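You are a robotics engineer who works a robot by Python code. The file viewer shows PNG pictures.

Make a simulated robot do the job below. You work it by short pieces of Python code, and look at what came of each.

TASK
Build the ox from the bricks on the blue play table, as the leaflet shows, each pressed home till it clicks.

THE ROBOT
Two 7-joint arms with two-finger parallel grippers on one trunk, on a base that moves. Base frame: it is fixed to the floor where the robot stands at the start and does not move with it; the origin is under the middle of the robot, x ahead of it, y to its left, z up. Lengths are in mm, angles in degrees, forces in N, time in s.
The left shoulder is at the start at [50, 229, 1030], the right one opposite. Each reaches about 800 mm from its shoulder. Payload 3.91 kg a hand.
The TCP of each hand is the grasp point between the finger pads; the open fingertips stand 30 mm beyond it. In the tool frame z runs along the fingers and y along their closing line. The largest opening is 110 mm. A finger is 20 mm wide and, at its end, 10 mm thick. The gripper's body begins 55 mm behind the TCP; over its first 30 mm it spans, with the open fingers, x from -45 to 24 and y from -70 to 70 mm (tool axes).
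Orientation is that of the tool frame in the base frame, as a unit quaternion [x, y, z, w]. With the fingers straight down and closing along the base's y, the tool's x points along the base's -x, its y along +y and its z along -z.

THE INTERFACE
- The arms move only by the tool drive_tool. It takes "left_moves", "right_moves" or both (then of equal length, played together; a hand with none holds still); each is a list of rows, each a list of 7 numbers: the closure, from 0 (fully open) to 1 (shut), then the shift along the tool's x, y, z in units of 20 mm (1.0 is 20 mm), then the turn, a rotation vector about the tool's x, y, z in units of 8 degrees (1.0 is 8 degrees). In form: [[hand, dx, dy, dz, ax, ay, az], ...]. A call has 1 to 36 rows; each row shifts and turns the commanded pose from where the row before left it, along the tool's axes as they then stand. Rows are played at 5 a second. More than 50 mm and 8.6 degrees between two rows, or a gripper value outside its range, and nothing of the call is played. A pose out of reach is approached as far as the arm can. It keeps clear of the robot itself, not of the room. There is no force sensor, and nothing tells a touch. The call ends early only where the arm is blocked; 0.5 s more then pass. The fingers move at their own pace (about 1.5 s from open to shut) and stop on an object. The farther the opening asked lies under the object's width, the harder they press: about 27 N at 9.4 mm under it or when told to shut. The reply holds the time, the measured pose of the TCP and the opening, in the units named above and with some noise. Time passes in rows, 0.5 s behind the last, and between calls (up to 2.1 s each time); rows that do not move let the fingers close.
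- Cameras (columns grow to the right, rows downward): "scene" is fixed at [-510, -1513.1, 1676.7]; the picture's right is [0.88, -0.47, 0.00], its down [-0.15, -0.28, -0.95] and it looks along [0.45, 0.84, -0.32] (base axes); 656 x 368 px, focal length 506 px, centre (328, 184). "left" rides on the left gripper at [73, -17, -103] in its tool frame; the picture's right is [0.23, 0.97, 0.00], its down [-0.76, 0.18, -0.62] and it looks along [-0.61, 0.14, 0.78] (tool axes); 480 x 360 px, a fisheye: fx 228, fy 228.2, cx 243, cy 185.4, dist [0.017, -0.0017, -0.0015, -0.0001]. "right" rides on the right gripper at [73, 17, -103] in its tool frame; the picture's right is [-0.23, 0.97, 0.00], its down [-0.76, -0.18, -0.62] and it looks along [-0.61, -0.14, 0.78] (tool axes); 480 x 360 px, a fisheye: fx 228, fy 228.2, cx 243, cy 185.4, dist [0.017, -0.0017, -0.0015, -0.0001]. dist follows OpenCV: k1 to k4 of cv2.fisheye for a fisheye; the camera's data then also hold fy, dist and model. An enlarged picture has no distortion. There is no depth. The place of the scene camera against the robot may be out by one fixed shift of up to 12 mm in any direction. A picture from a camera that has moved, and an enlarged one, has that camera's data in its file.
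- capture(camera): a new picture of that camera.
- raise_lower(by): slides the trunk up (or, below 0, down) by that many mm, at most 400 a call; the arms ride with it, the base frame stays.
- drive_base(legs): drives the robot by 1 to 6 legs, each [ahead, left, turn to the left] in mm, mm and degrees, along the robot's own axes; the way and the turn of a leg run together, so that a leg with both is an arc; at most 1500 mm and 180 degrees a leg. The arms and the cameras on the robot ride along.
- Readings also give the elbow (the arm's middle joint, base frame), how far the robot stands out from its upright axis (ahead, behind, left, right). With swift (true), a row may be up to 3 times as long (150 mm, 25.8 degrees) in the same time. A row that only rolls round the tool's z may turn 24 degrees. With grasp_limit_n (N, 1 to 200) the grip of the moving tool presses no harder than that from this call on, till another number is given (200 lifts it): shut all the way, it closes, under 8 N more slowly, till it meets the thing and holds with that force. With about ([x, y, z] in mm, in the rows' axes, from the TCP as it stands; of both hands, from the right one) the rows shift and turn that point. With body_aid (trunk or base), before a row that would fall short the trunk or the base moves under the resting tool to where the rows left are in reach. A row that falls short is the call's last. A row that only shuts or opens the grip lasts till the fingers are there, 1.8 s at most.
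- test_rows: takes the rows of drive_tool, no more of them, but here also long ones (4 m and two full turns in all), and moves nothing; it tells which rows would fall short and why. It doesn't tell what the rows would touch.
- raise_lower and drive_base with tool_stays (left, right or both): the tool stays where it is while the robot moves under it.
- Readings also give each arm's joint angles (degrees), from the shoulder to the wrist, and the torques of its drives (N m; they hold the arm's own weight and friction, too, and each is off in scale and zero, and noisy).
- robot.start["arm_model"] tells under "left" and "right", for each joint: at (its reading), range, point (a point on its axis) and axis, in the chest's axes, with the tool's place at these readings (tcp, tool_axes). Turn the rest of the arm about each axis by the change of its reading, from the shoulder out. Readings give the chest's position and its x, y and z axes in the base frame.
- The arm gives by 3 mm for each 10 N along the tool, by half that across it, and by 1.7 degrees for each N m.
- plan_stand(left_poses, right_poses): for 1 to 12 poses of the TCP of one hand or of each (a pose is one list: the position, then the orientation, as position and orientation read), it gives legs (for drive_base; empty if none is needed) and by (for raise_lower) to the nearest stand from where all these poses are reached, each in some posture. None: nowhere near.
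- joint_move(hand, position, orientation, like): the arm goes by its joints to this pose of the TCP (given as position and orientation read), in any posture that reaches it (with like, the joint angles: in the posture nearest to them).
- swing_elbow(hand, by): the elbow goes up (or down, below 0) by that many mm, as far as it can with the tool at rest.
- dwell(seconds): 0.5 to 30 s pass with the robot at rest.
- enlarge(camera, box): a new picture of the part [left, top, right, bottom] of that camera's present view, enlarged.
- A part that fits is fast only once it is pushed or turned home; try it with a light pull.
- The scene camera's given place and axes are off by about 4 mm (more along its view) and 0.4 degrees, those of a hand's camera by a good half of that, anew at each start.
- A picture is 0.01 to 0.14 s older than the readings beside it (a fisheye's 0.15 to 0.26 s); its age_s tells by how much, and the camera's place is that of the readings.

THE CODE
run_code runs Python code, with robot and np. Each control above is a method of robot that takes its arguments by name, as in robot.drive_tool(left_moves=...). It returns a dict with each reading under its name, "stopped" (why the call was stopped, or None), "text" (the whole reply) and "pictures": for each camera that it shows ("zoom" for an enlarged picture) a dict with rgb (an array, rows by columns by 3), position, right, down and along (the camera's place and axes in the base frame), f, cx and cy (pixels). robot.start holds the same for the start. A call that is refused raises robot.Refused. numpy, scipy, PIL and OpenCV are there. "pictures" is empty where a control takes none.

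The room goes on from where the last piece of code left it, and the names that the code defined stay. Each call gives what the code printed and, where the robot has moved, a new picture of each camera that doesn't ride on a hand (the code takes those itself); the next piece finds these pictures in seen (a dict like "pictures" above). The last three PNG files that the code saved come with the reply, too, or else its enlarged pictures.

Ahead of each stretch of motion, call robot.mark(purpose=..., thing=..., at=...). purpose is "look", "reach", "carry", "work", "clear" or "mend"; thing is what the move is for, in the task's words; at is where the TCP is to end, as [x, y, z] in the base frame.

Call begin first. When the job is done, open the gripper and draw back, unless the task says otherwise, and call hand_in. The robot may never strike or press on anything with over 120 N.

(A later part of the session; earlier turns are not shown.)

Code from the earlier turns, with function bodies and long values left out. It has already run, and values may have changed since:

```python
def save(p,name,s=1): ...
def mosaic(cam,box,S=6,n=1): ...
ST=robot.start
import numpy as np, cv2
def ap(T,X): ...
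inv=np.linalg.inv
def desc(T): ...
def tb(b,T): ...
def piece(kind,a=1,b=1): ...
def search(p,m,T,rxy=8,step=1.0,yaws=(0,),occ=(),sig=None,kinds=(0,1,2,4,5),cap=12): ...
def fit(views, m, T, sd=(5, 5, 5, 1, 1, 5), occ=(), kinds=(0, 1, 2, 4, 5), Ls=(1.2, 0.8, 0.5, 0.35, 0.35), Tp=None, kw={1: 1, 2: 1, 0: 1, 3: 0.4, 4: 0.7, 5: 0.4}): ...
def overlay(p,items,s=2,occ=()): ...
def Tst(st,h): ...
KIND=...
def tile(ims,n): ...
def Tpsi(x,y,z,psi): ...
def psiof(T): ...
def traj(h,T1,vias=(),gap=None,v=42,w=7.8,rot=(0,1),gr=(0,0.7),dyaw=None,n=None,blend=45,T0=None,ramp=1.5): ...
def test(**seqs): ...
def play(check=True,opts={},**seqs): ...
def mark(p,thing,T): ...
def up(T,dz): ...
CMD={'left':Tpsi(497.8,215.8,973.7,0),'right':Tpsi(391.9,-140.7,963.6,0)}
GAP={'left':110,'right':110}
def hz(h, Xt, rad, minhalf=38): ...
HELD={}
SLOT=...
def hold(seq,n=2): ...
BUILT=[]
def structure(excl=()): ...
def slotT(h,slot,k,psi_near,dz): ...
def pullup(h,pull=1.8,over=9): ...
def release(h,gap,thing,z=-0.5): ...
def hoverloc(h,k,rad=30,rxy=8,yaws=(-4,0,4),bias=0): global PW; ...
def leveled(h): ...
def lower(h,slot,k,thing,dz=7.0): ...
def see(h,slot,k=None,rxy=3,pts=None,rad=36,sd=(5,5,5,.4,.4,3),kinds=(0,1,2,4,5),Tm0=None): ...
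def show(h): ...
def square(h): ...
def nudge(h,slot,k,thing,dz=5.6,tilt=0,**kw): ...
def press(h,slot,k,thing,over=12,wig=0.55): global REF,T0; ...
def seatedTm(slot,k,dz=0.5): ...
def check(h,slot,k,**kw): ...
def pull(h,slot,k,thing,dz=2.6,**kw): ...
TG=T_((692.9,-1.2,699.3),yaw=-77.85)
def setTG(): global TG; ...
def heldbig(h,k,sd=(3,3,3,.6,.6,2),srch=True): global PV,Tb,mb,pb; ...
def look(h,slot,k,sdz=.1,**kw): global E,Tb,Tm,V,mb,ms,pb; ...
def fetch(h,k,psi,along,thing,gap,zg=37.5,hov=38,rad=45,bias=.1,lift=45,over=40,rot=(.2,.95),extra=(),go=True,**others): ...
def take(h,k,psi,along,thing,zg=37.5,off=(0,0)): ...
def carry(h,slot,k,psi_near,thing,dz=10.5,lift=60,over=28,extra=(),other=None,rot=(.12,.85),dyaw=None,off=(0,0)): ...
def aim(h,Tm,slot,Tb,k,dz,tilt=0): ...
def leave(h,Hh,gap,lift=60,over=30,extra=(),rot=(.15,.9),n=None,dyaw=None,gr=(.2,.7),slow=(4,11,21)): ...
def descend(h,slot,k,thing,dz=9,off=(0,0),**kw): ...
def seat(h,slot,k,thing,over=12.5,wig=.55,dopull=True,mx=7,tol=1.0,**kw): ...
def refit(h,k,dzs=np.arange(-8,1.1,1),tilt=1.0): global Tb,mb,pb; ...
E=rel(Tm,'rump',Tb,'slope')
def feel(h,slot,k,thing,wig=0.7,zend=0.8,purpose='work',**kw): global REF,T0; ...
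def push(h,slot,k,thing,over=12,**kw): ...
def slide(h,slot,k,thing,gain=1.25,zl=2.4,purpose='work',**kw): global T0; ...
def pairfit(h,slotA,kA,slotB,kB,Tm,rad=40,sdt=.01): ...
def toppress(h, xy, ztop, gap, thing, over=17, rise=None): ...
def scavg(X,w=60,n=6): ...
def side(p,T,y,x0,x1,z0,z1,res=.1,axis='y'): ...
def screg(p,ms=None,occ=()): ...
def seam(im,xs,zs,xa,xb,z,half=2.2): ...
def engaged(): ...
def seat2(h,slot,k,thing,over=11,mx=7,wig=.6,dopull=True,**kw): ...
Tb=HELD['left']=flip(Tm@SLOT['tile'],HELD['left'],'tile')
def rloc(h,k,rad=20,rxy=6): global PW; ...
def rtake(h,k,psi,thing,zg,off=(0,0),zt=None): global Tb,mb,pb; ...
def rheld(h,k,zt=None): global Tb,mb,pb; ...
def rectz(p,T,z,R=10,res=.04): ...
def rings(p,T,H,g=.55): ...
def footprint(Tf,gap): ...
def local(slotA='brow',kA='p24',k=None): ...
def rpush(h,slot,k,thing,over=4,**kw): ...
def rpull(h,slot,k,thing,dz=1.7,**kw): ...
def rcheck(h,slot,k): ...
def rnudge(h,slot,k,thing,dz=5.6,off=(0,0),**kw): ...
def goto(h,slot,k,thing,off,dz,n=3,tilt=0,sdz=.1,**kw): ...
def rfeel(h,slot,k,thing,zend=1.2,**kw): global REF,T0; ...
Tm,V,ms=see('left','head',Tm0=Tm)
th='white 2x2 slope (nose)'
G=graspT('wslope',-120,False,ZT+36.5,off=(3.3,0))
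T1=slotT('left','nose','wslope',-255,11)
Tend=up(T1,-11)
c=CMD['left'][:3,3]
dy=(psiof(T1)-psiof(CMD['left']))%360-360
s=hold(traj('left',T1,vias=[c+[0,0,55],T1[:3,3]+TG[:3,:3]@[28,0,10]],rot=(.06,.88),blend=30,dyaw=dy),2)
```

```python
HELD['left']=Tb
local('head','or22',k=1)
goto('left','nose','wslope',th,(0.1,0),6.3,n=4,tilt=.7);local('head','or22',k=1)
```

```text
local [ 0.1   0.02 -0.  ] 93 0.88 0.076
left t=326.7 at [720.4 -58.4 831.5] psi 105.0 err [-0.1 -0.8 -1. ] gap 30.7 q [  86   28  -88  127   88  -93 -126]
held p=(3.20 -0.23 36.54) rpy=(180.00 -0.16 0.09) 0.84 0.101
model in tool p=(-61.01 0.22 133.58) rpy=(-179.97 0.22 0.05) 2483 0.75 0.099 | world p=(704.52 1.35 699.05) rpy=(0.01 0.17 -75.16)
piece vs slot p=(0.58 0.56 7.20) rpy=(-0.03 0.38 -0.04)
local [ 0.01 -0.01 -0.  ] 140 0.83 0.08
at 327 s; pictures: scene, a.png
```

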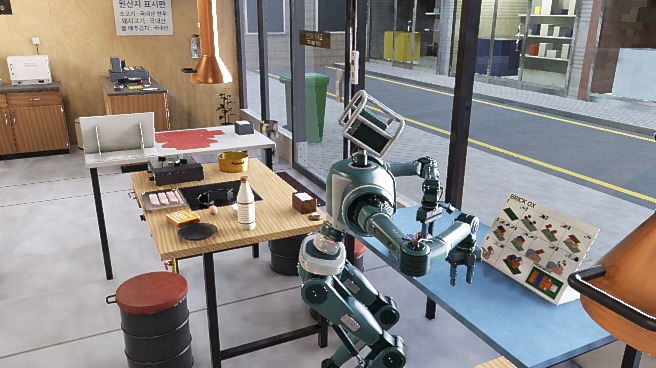

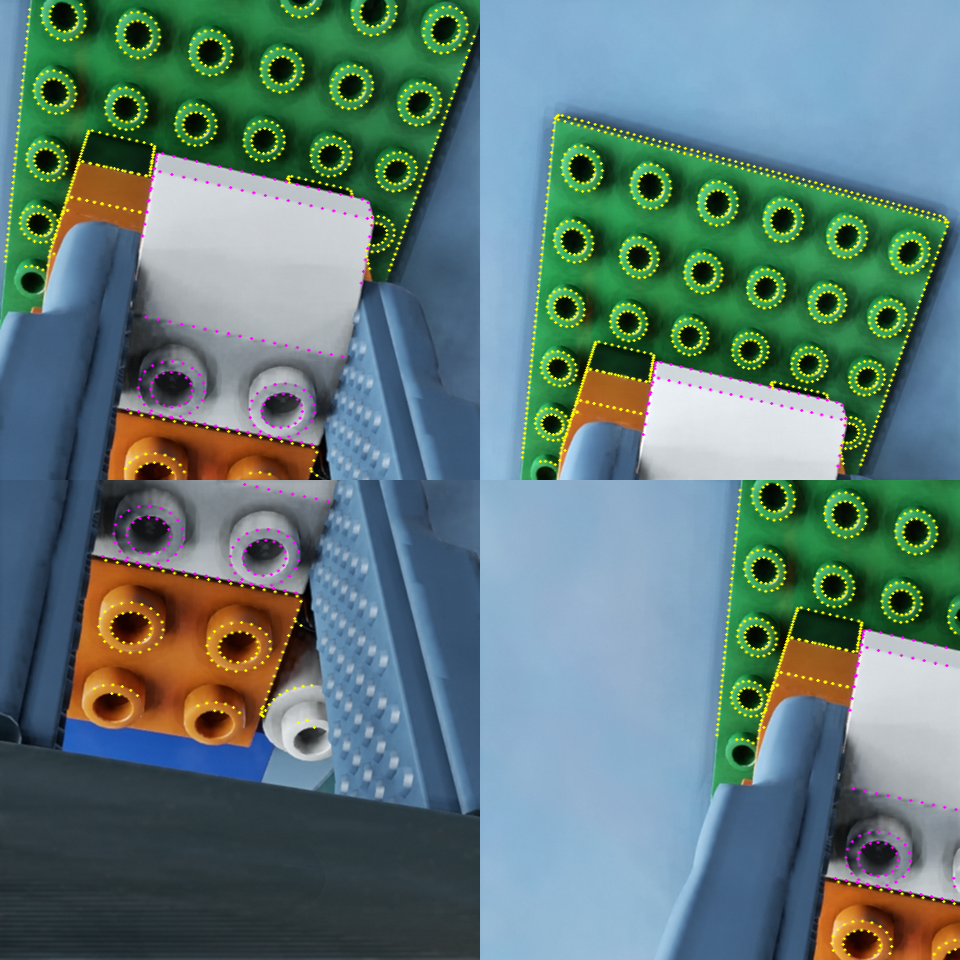

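```python
rfeel('left','nose','wslope',th,zend=1.0);print(engaged())
```

```text
left t=328.4 at [719.6 -58.9 827.9] psi 105.0 err [-0.3 -1.6  1.6] gap 30.7 q [  85   29  -88  128   87  -92 -126]
force [-1.22  0.72  5.72]
held p=(3.24 -0.22 36.59) rpy=(180.00 -0.16 0.05) 0.82 0.103
model in tool p=(-60.25 0.03 129.04) rpy=(179.98 0.21 -0.11) 2602 0.78 0.098 | world p=(704.34 0.39 700.03) rpy=(-0.01 0.05 -75.01)
piece vs slot p=(-0.17 0.10 2.62) rpy=(0.02 0.37 -0.16)
True
at 328 s; pictures: scene, a.png
```

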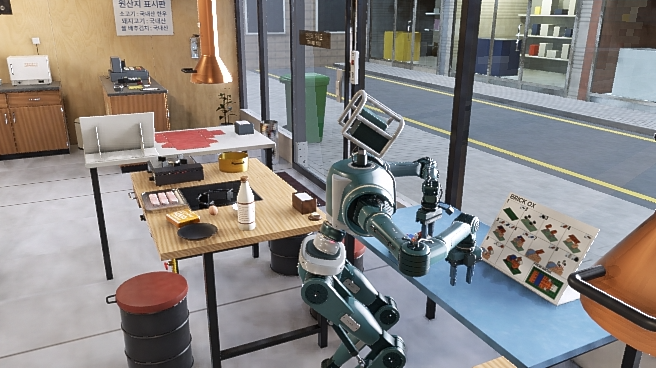

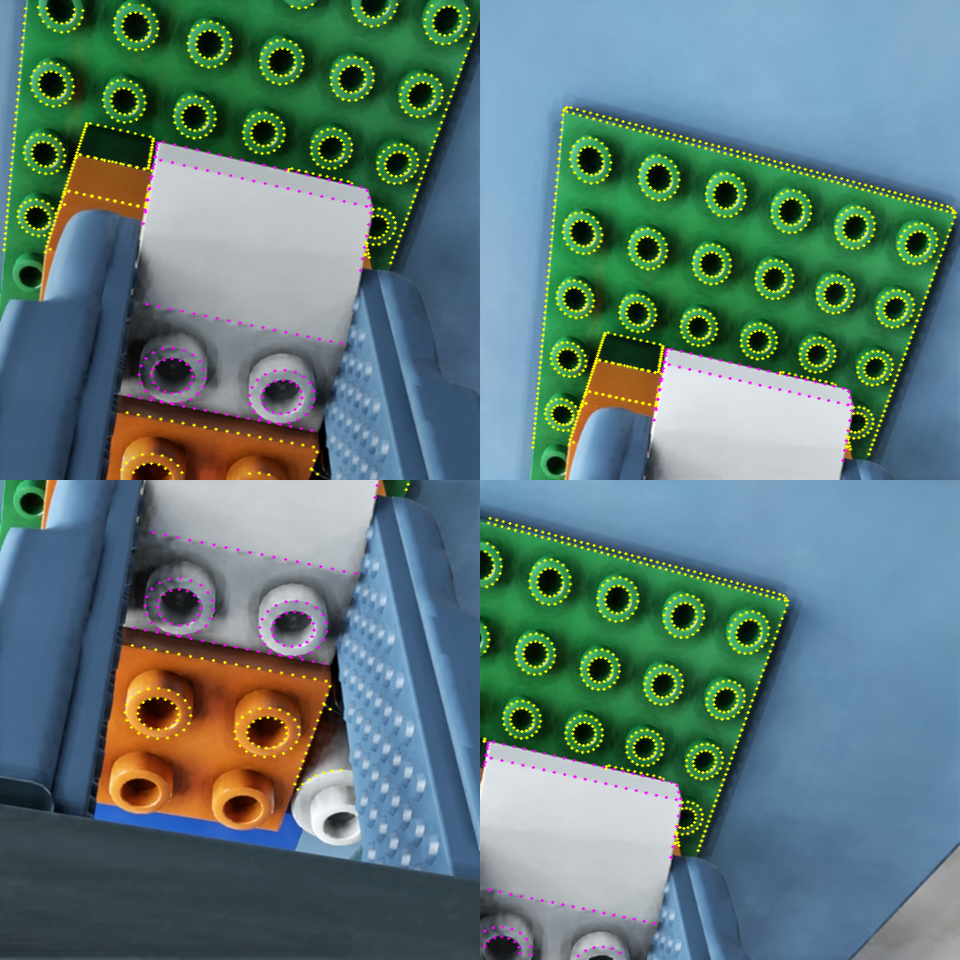

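```python
rpush('left','nose','wslope',th,over=6.5);local('head','or22',k=1)
if E[2,3]<.5: rpull('left','nose','wslope',th,dz=2.0)
```

```text
left t=329.5 at [720.9 -57.8 825.2] psi 104.9 err [ 1.  -0.5  6.4] gap 30.7 q [  85   29  -88  128   86  -92 -126]
force [-2.53  2.67 17.05]
held p=(3.24 -0.22 36.59) rpy=(180.00 -0.16 0.06) 0.85 0.101
model in tool p=(-60.52 0.50 125.87) rpy=(179.70 0.02 -0.11) 2507 0.8 0.097 | world p=(704.79 1.32 700.29) rpy=(-0.05 0.18 -74.98)
piece vs slot p=(-0.20 0.13 -0.34) rpy=(0.30 0.19 -0.17)
local [ 0.13  0.01 -0.  ] 89 0.83 0.076
left t=330.4 at [720.3 -58.3 827.5] psi 105.0 err [ 0.4 -1.   0.2] gap 30.7 q [  85   29  -88  128   87  -92 -126]
force [-1.14 -1.52 -2.49]
held p=(3.23 -0.23 36.59) rpy=(180.00 -0.16 0.06) 0.85 0.102
model in tool p=(-60.13 0.46 126.28) rpy=(179.76 0.31 -0.14) 2485 0.78 0.1 | world p=(704.38 0.97 700.86) rpy=(-0.19 -0.13 -74.95)
piece vs slot p=(-0.16 0.15 -0.25) rpy=(0.24 0.47 -0.20)
PULL: hand rose 1.0, slot fell away from the hand by 0.09, gap -0.25
at 330 s; pictures: scene, a.png
```

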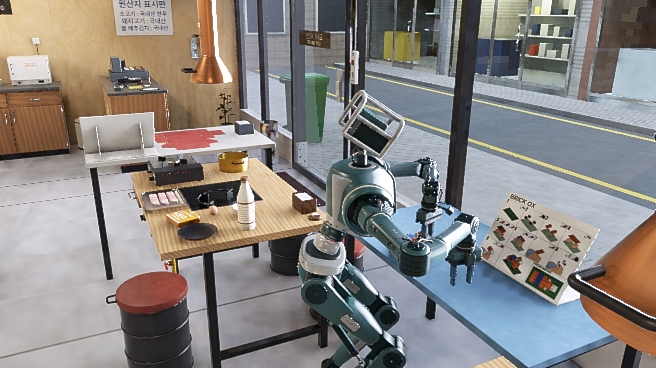

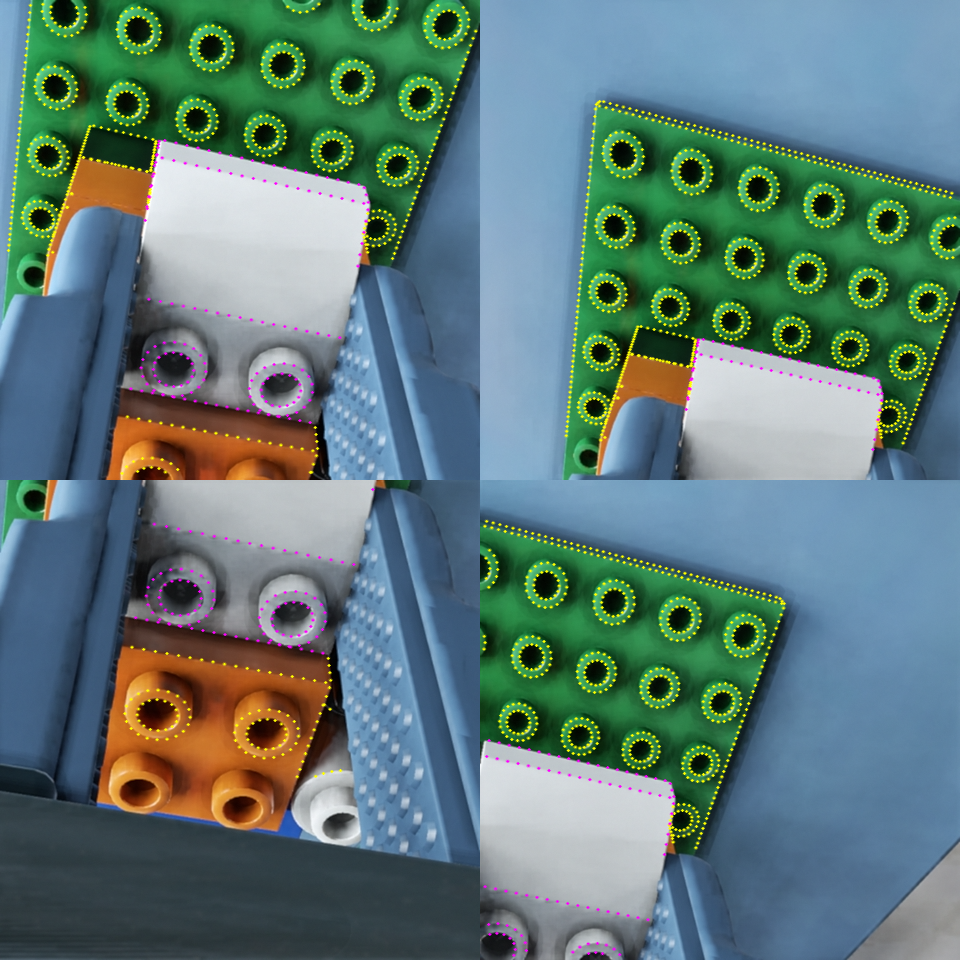

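```python
release('left',56,th,z=0.2)
BUILT.append(('wslope','nose'))
Tm,V,ms=see('left','nose',Tm0=Tm);setTG();print(desc(TG))
Hh=Tpsi(860,-25,850,-235);mark('clear','the finished ox',Hh)
c=CMD['left'][:3,3];pre=[(up(CMD['left'],z),GAP['left']) for z in (4,11,21)]
s=hold(pre+traj('left',Hh,vias=[c+[8,-10,48]],rot=(.3,1),gr=(.3,.9),gap=100,blend=30,T0=pre[-1][0]),1)
print([ap(inv(TG),ap(T,[0,0,30])).round(0).tolist()+[round(g)] for T,g in s])
play(left=s)
p=robot.capture(camera='left')['pictures']['left'];save(p,'b.png',2)
p=robot.capture(camera='right')['pictures']['right'];save(p,'c.png',2)
```

```text
left t=331.3 at [720.5 -59.7 825.6] psi 105.4 err [ 0.6 -2.4  0.1] gap 55.4 q [  85   29  -88  128   86  -92 -126]
model in tool p=(-60.15 -0.28 125.69) rpy=(179.90 0.13 0.07) 4363 0.76 0.104 | world p=(704.09 0.35 700.92) rpy=(-0.13 0.11 -74.69)
p=(704.09 0.35 699.30) rpy=(0.00 0.00 -74.69)
[[60.0, -0.0, 100.0, 56], [60.0, -0.0, 107.0, 56], [60.0, -0.0, 117.0, 56], [64.0, 2.0, 126.0, 56], [70.0, 26.0, 139.0, 56], [69.0, 65.0, 134.0, 71], [67.0, 105.0, 127.0, 89], [66.0, 134.0, 122.0, 100], [66.0, 144.0, 121.0, 100], [66.0, 144.0, 121.0, 100]]
left t=333.6 at [859.7 -26.3 851. ] psi 125.2 err [-0.3 -1.3  1. ] gap 99.9 q [  88   44  -85  114   90  -94 -136]
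at 334 s; pictures: scene, b.png, c.png
```

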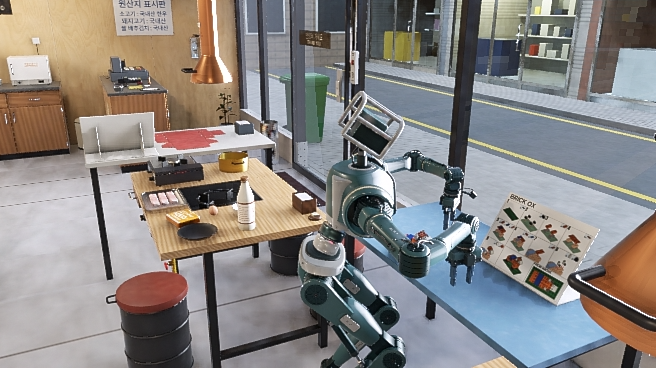

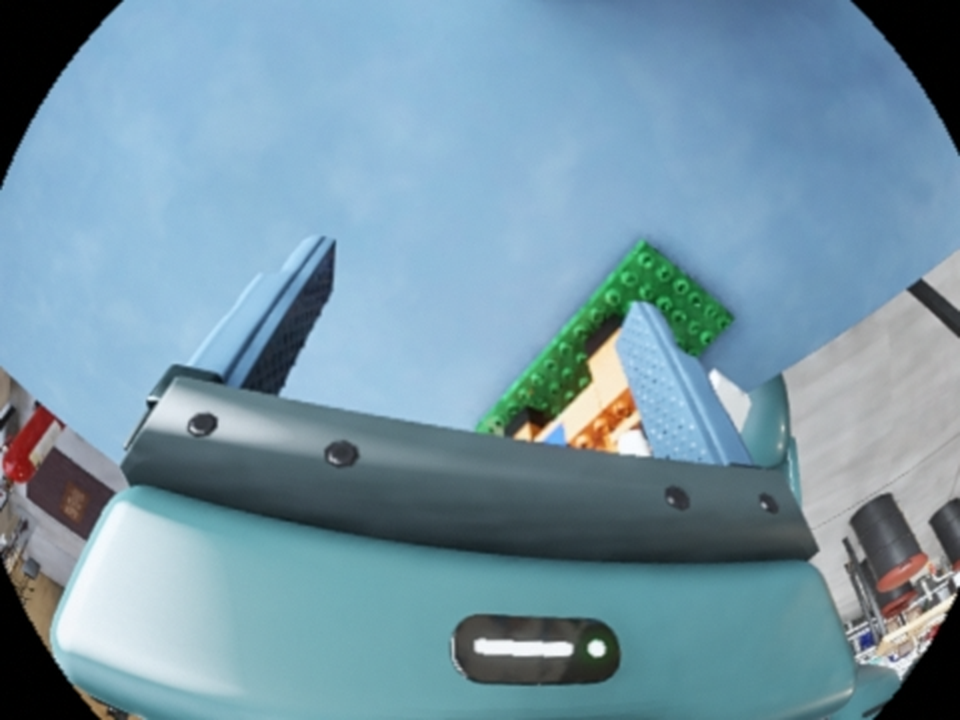

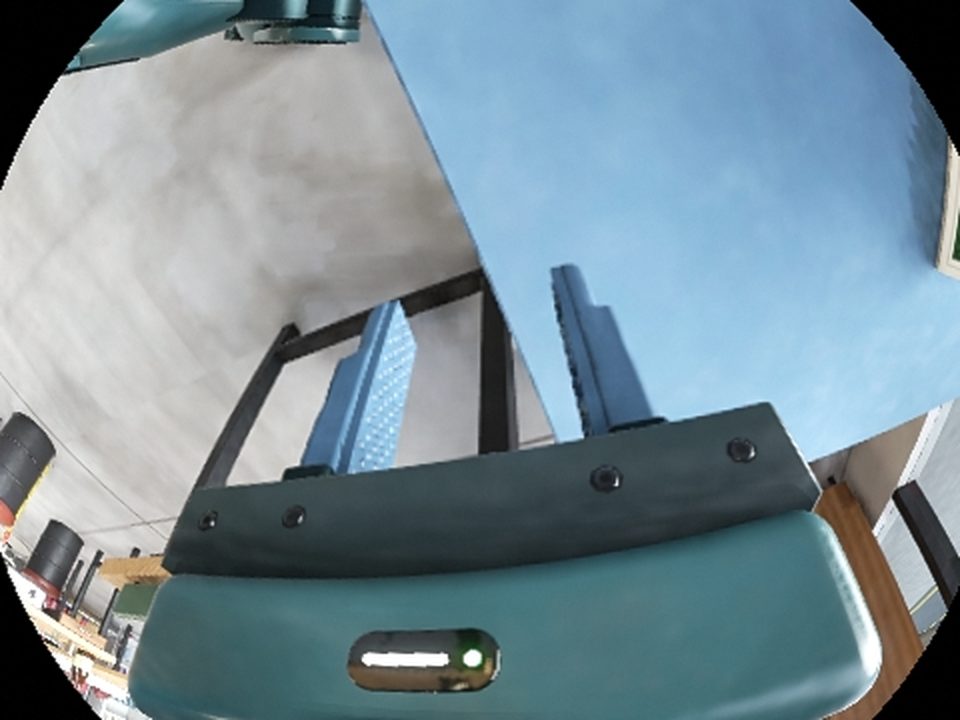

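```python
ps=scavg([20,0,100],w=50,n=4);ms=structure()
save(np.vstack([ps['rgb'],overlay(ps,[(ms,TG)],s=1)]),'a.png',1.5)
save(tile([overlay(v,[(ms,Tm)],s=1) for v in V],2),'b.png')
Tm0=inv(Tst(ST,'left'))@TG
V2=[hz('left',ap(Tm0,x),45) for x in([40,32,40],[0,32,50],[70,0,95],[-50,32,40])]
T2,s_=search(V2[0],ms,Tm0,rxy=4,step=.7,yaws=(-1,0,1));T2,q=fit(V2,ms,T2,sd=(5,5,5,.5,.5,3));print(q,desc(V2[0]['Tw']@T2))
save(tile([overlay(v,[(ms,T2)],s=1) for v in V2],2),'c.png')
```

```text
{'n': 2682, 'good': 0.59, 'rms': 0.137, 'sd': array([0.07, 0.05, 0.1 , 0.04, 0.04, 0.03])} p=(704.64 -0.06 700.27) rpy=(0.28 0.05 -74.46)
at 334 s; pictures: a.png, b.png, c.png
```

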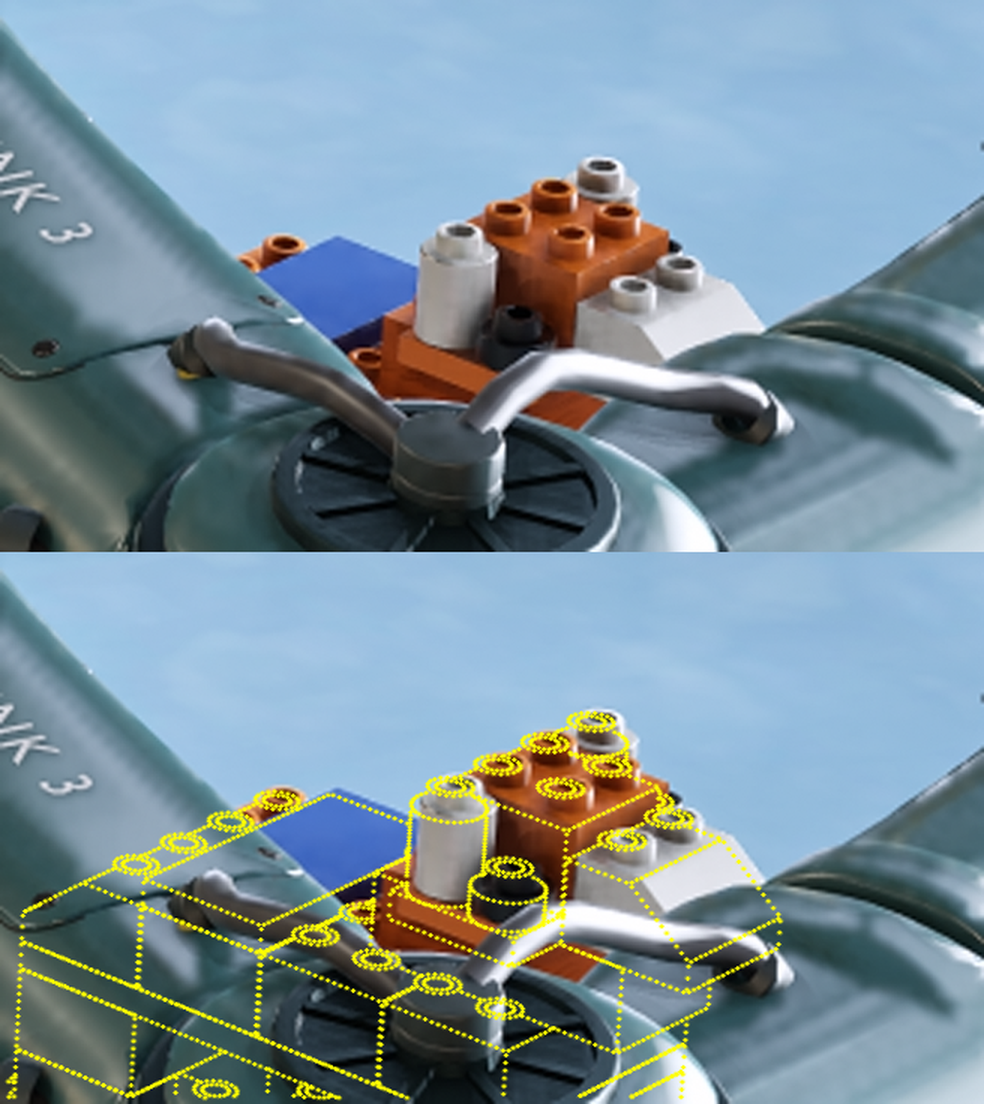

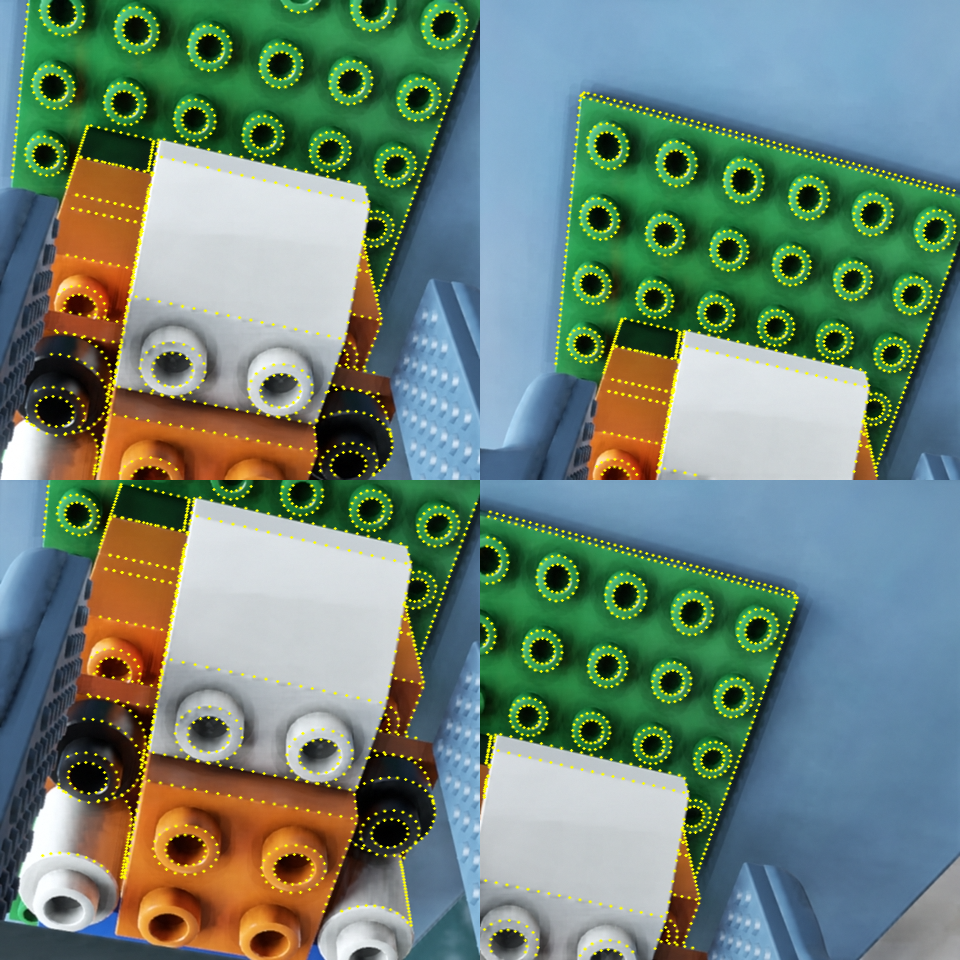

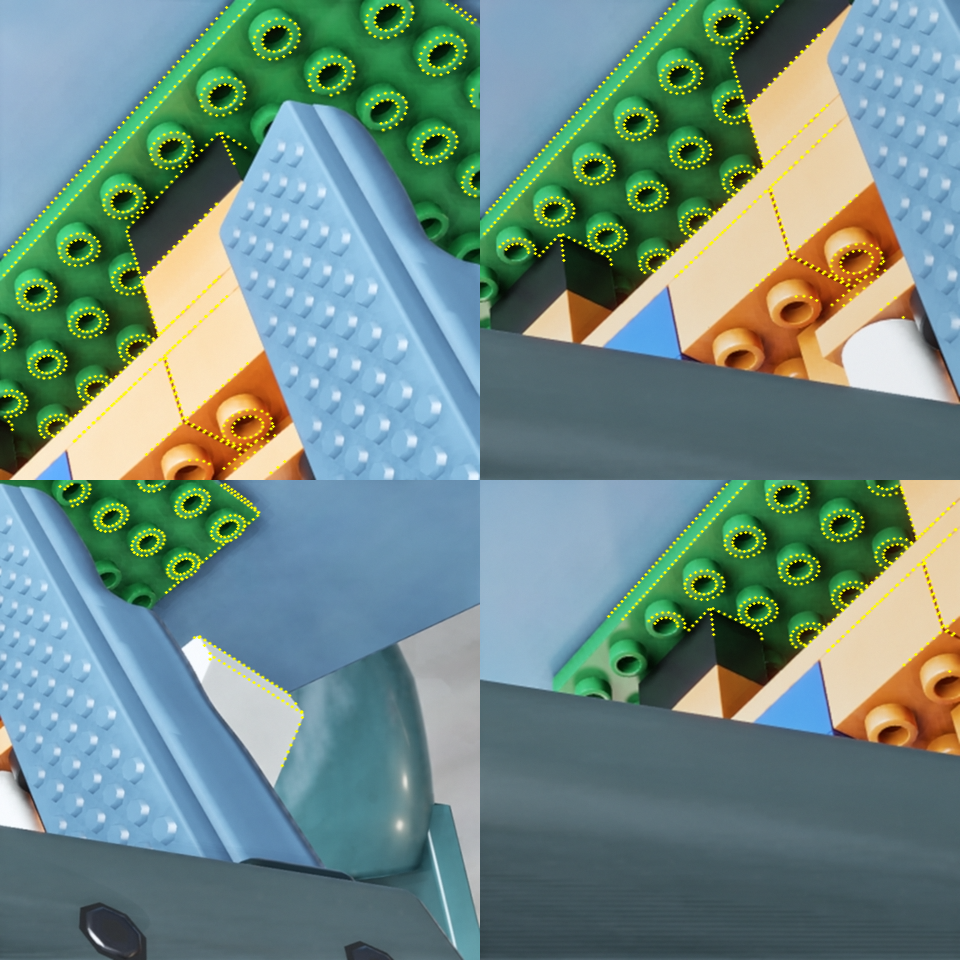

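```python
save(mosaic('scene',[492,245,568,304],S=13,n=2),'a.png')
ps=scavg([35,0,105],w=36,n=6)
mh=None
for k,sl in BUILT:
    if sl in('brow','head','nose','hornN','hornF','eyeN','tile'):
        m=piece(*KIND[k]).tr(SLOT[sl]);mh=m if mh is None else mh+m
occ=[tb(b,TG) for b in structure().B]
T=TG.copy();T,s_=search(ps,mh,T,rxy=4,step=.5,yaws=(0,),kinds=(1,2));T,q=fit([ps],mh,T,sd=(3,3,3,.01,.01,.01),Ls=(1.5,1.2,1,.8));print(q)
save(np.vstack([ps['rgb'],overlay(ps,[(mh,T)],s=1)]),'b.png',1.5)
print(len(BUILT),len(KIND),set(KIND)-{k for k,_ in BUILT},ST['left_finger_gap'],ST['right_finger_gap'])
```

```text
{'n': 932, 'good': 0.4, 'rms': 0.252, 'sd': array([1.27, 1.54, 0.9 , 0.01, 0.01, 0.01])}
20 20 set() 99.9 50.1
at 334 s; pictures: a.png, b.png
```

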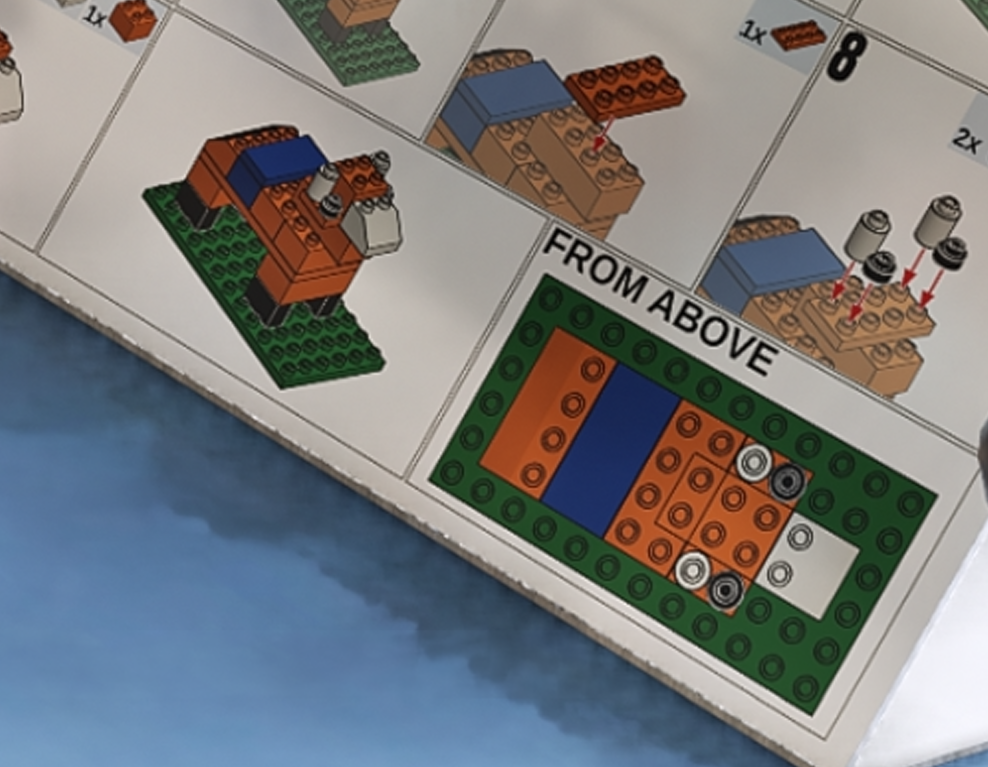

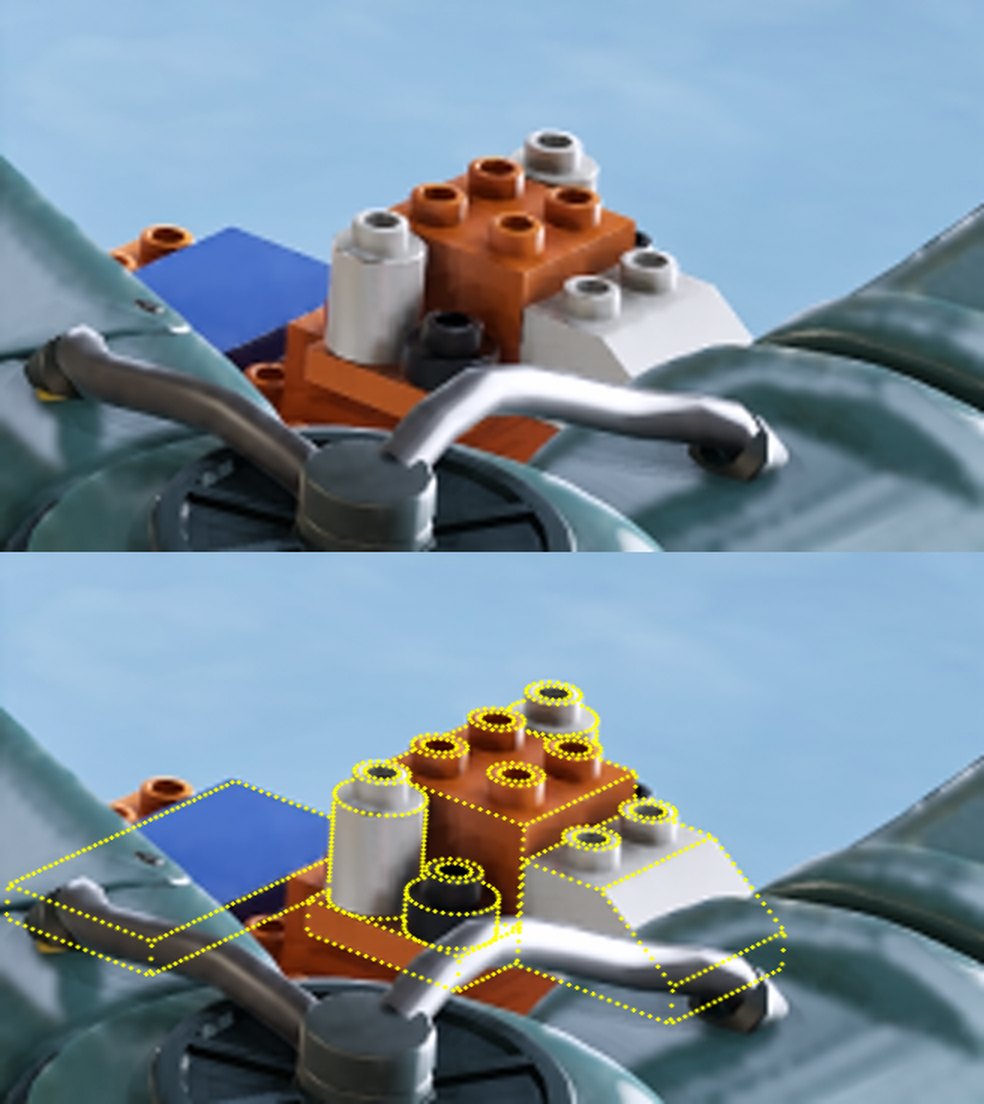

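Request:
hand_in()

```text
Handed in.
```

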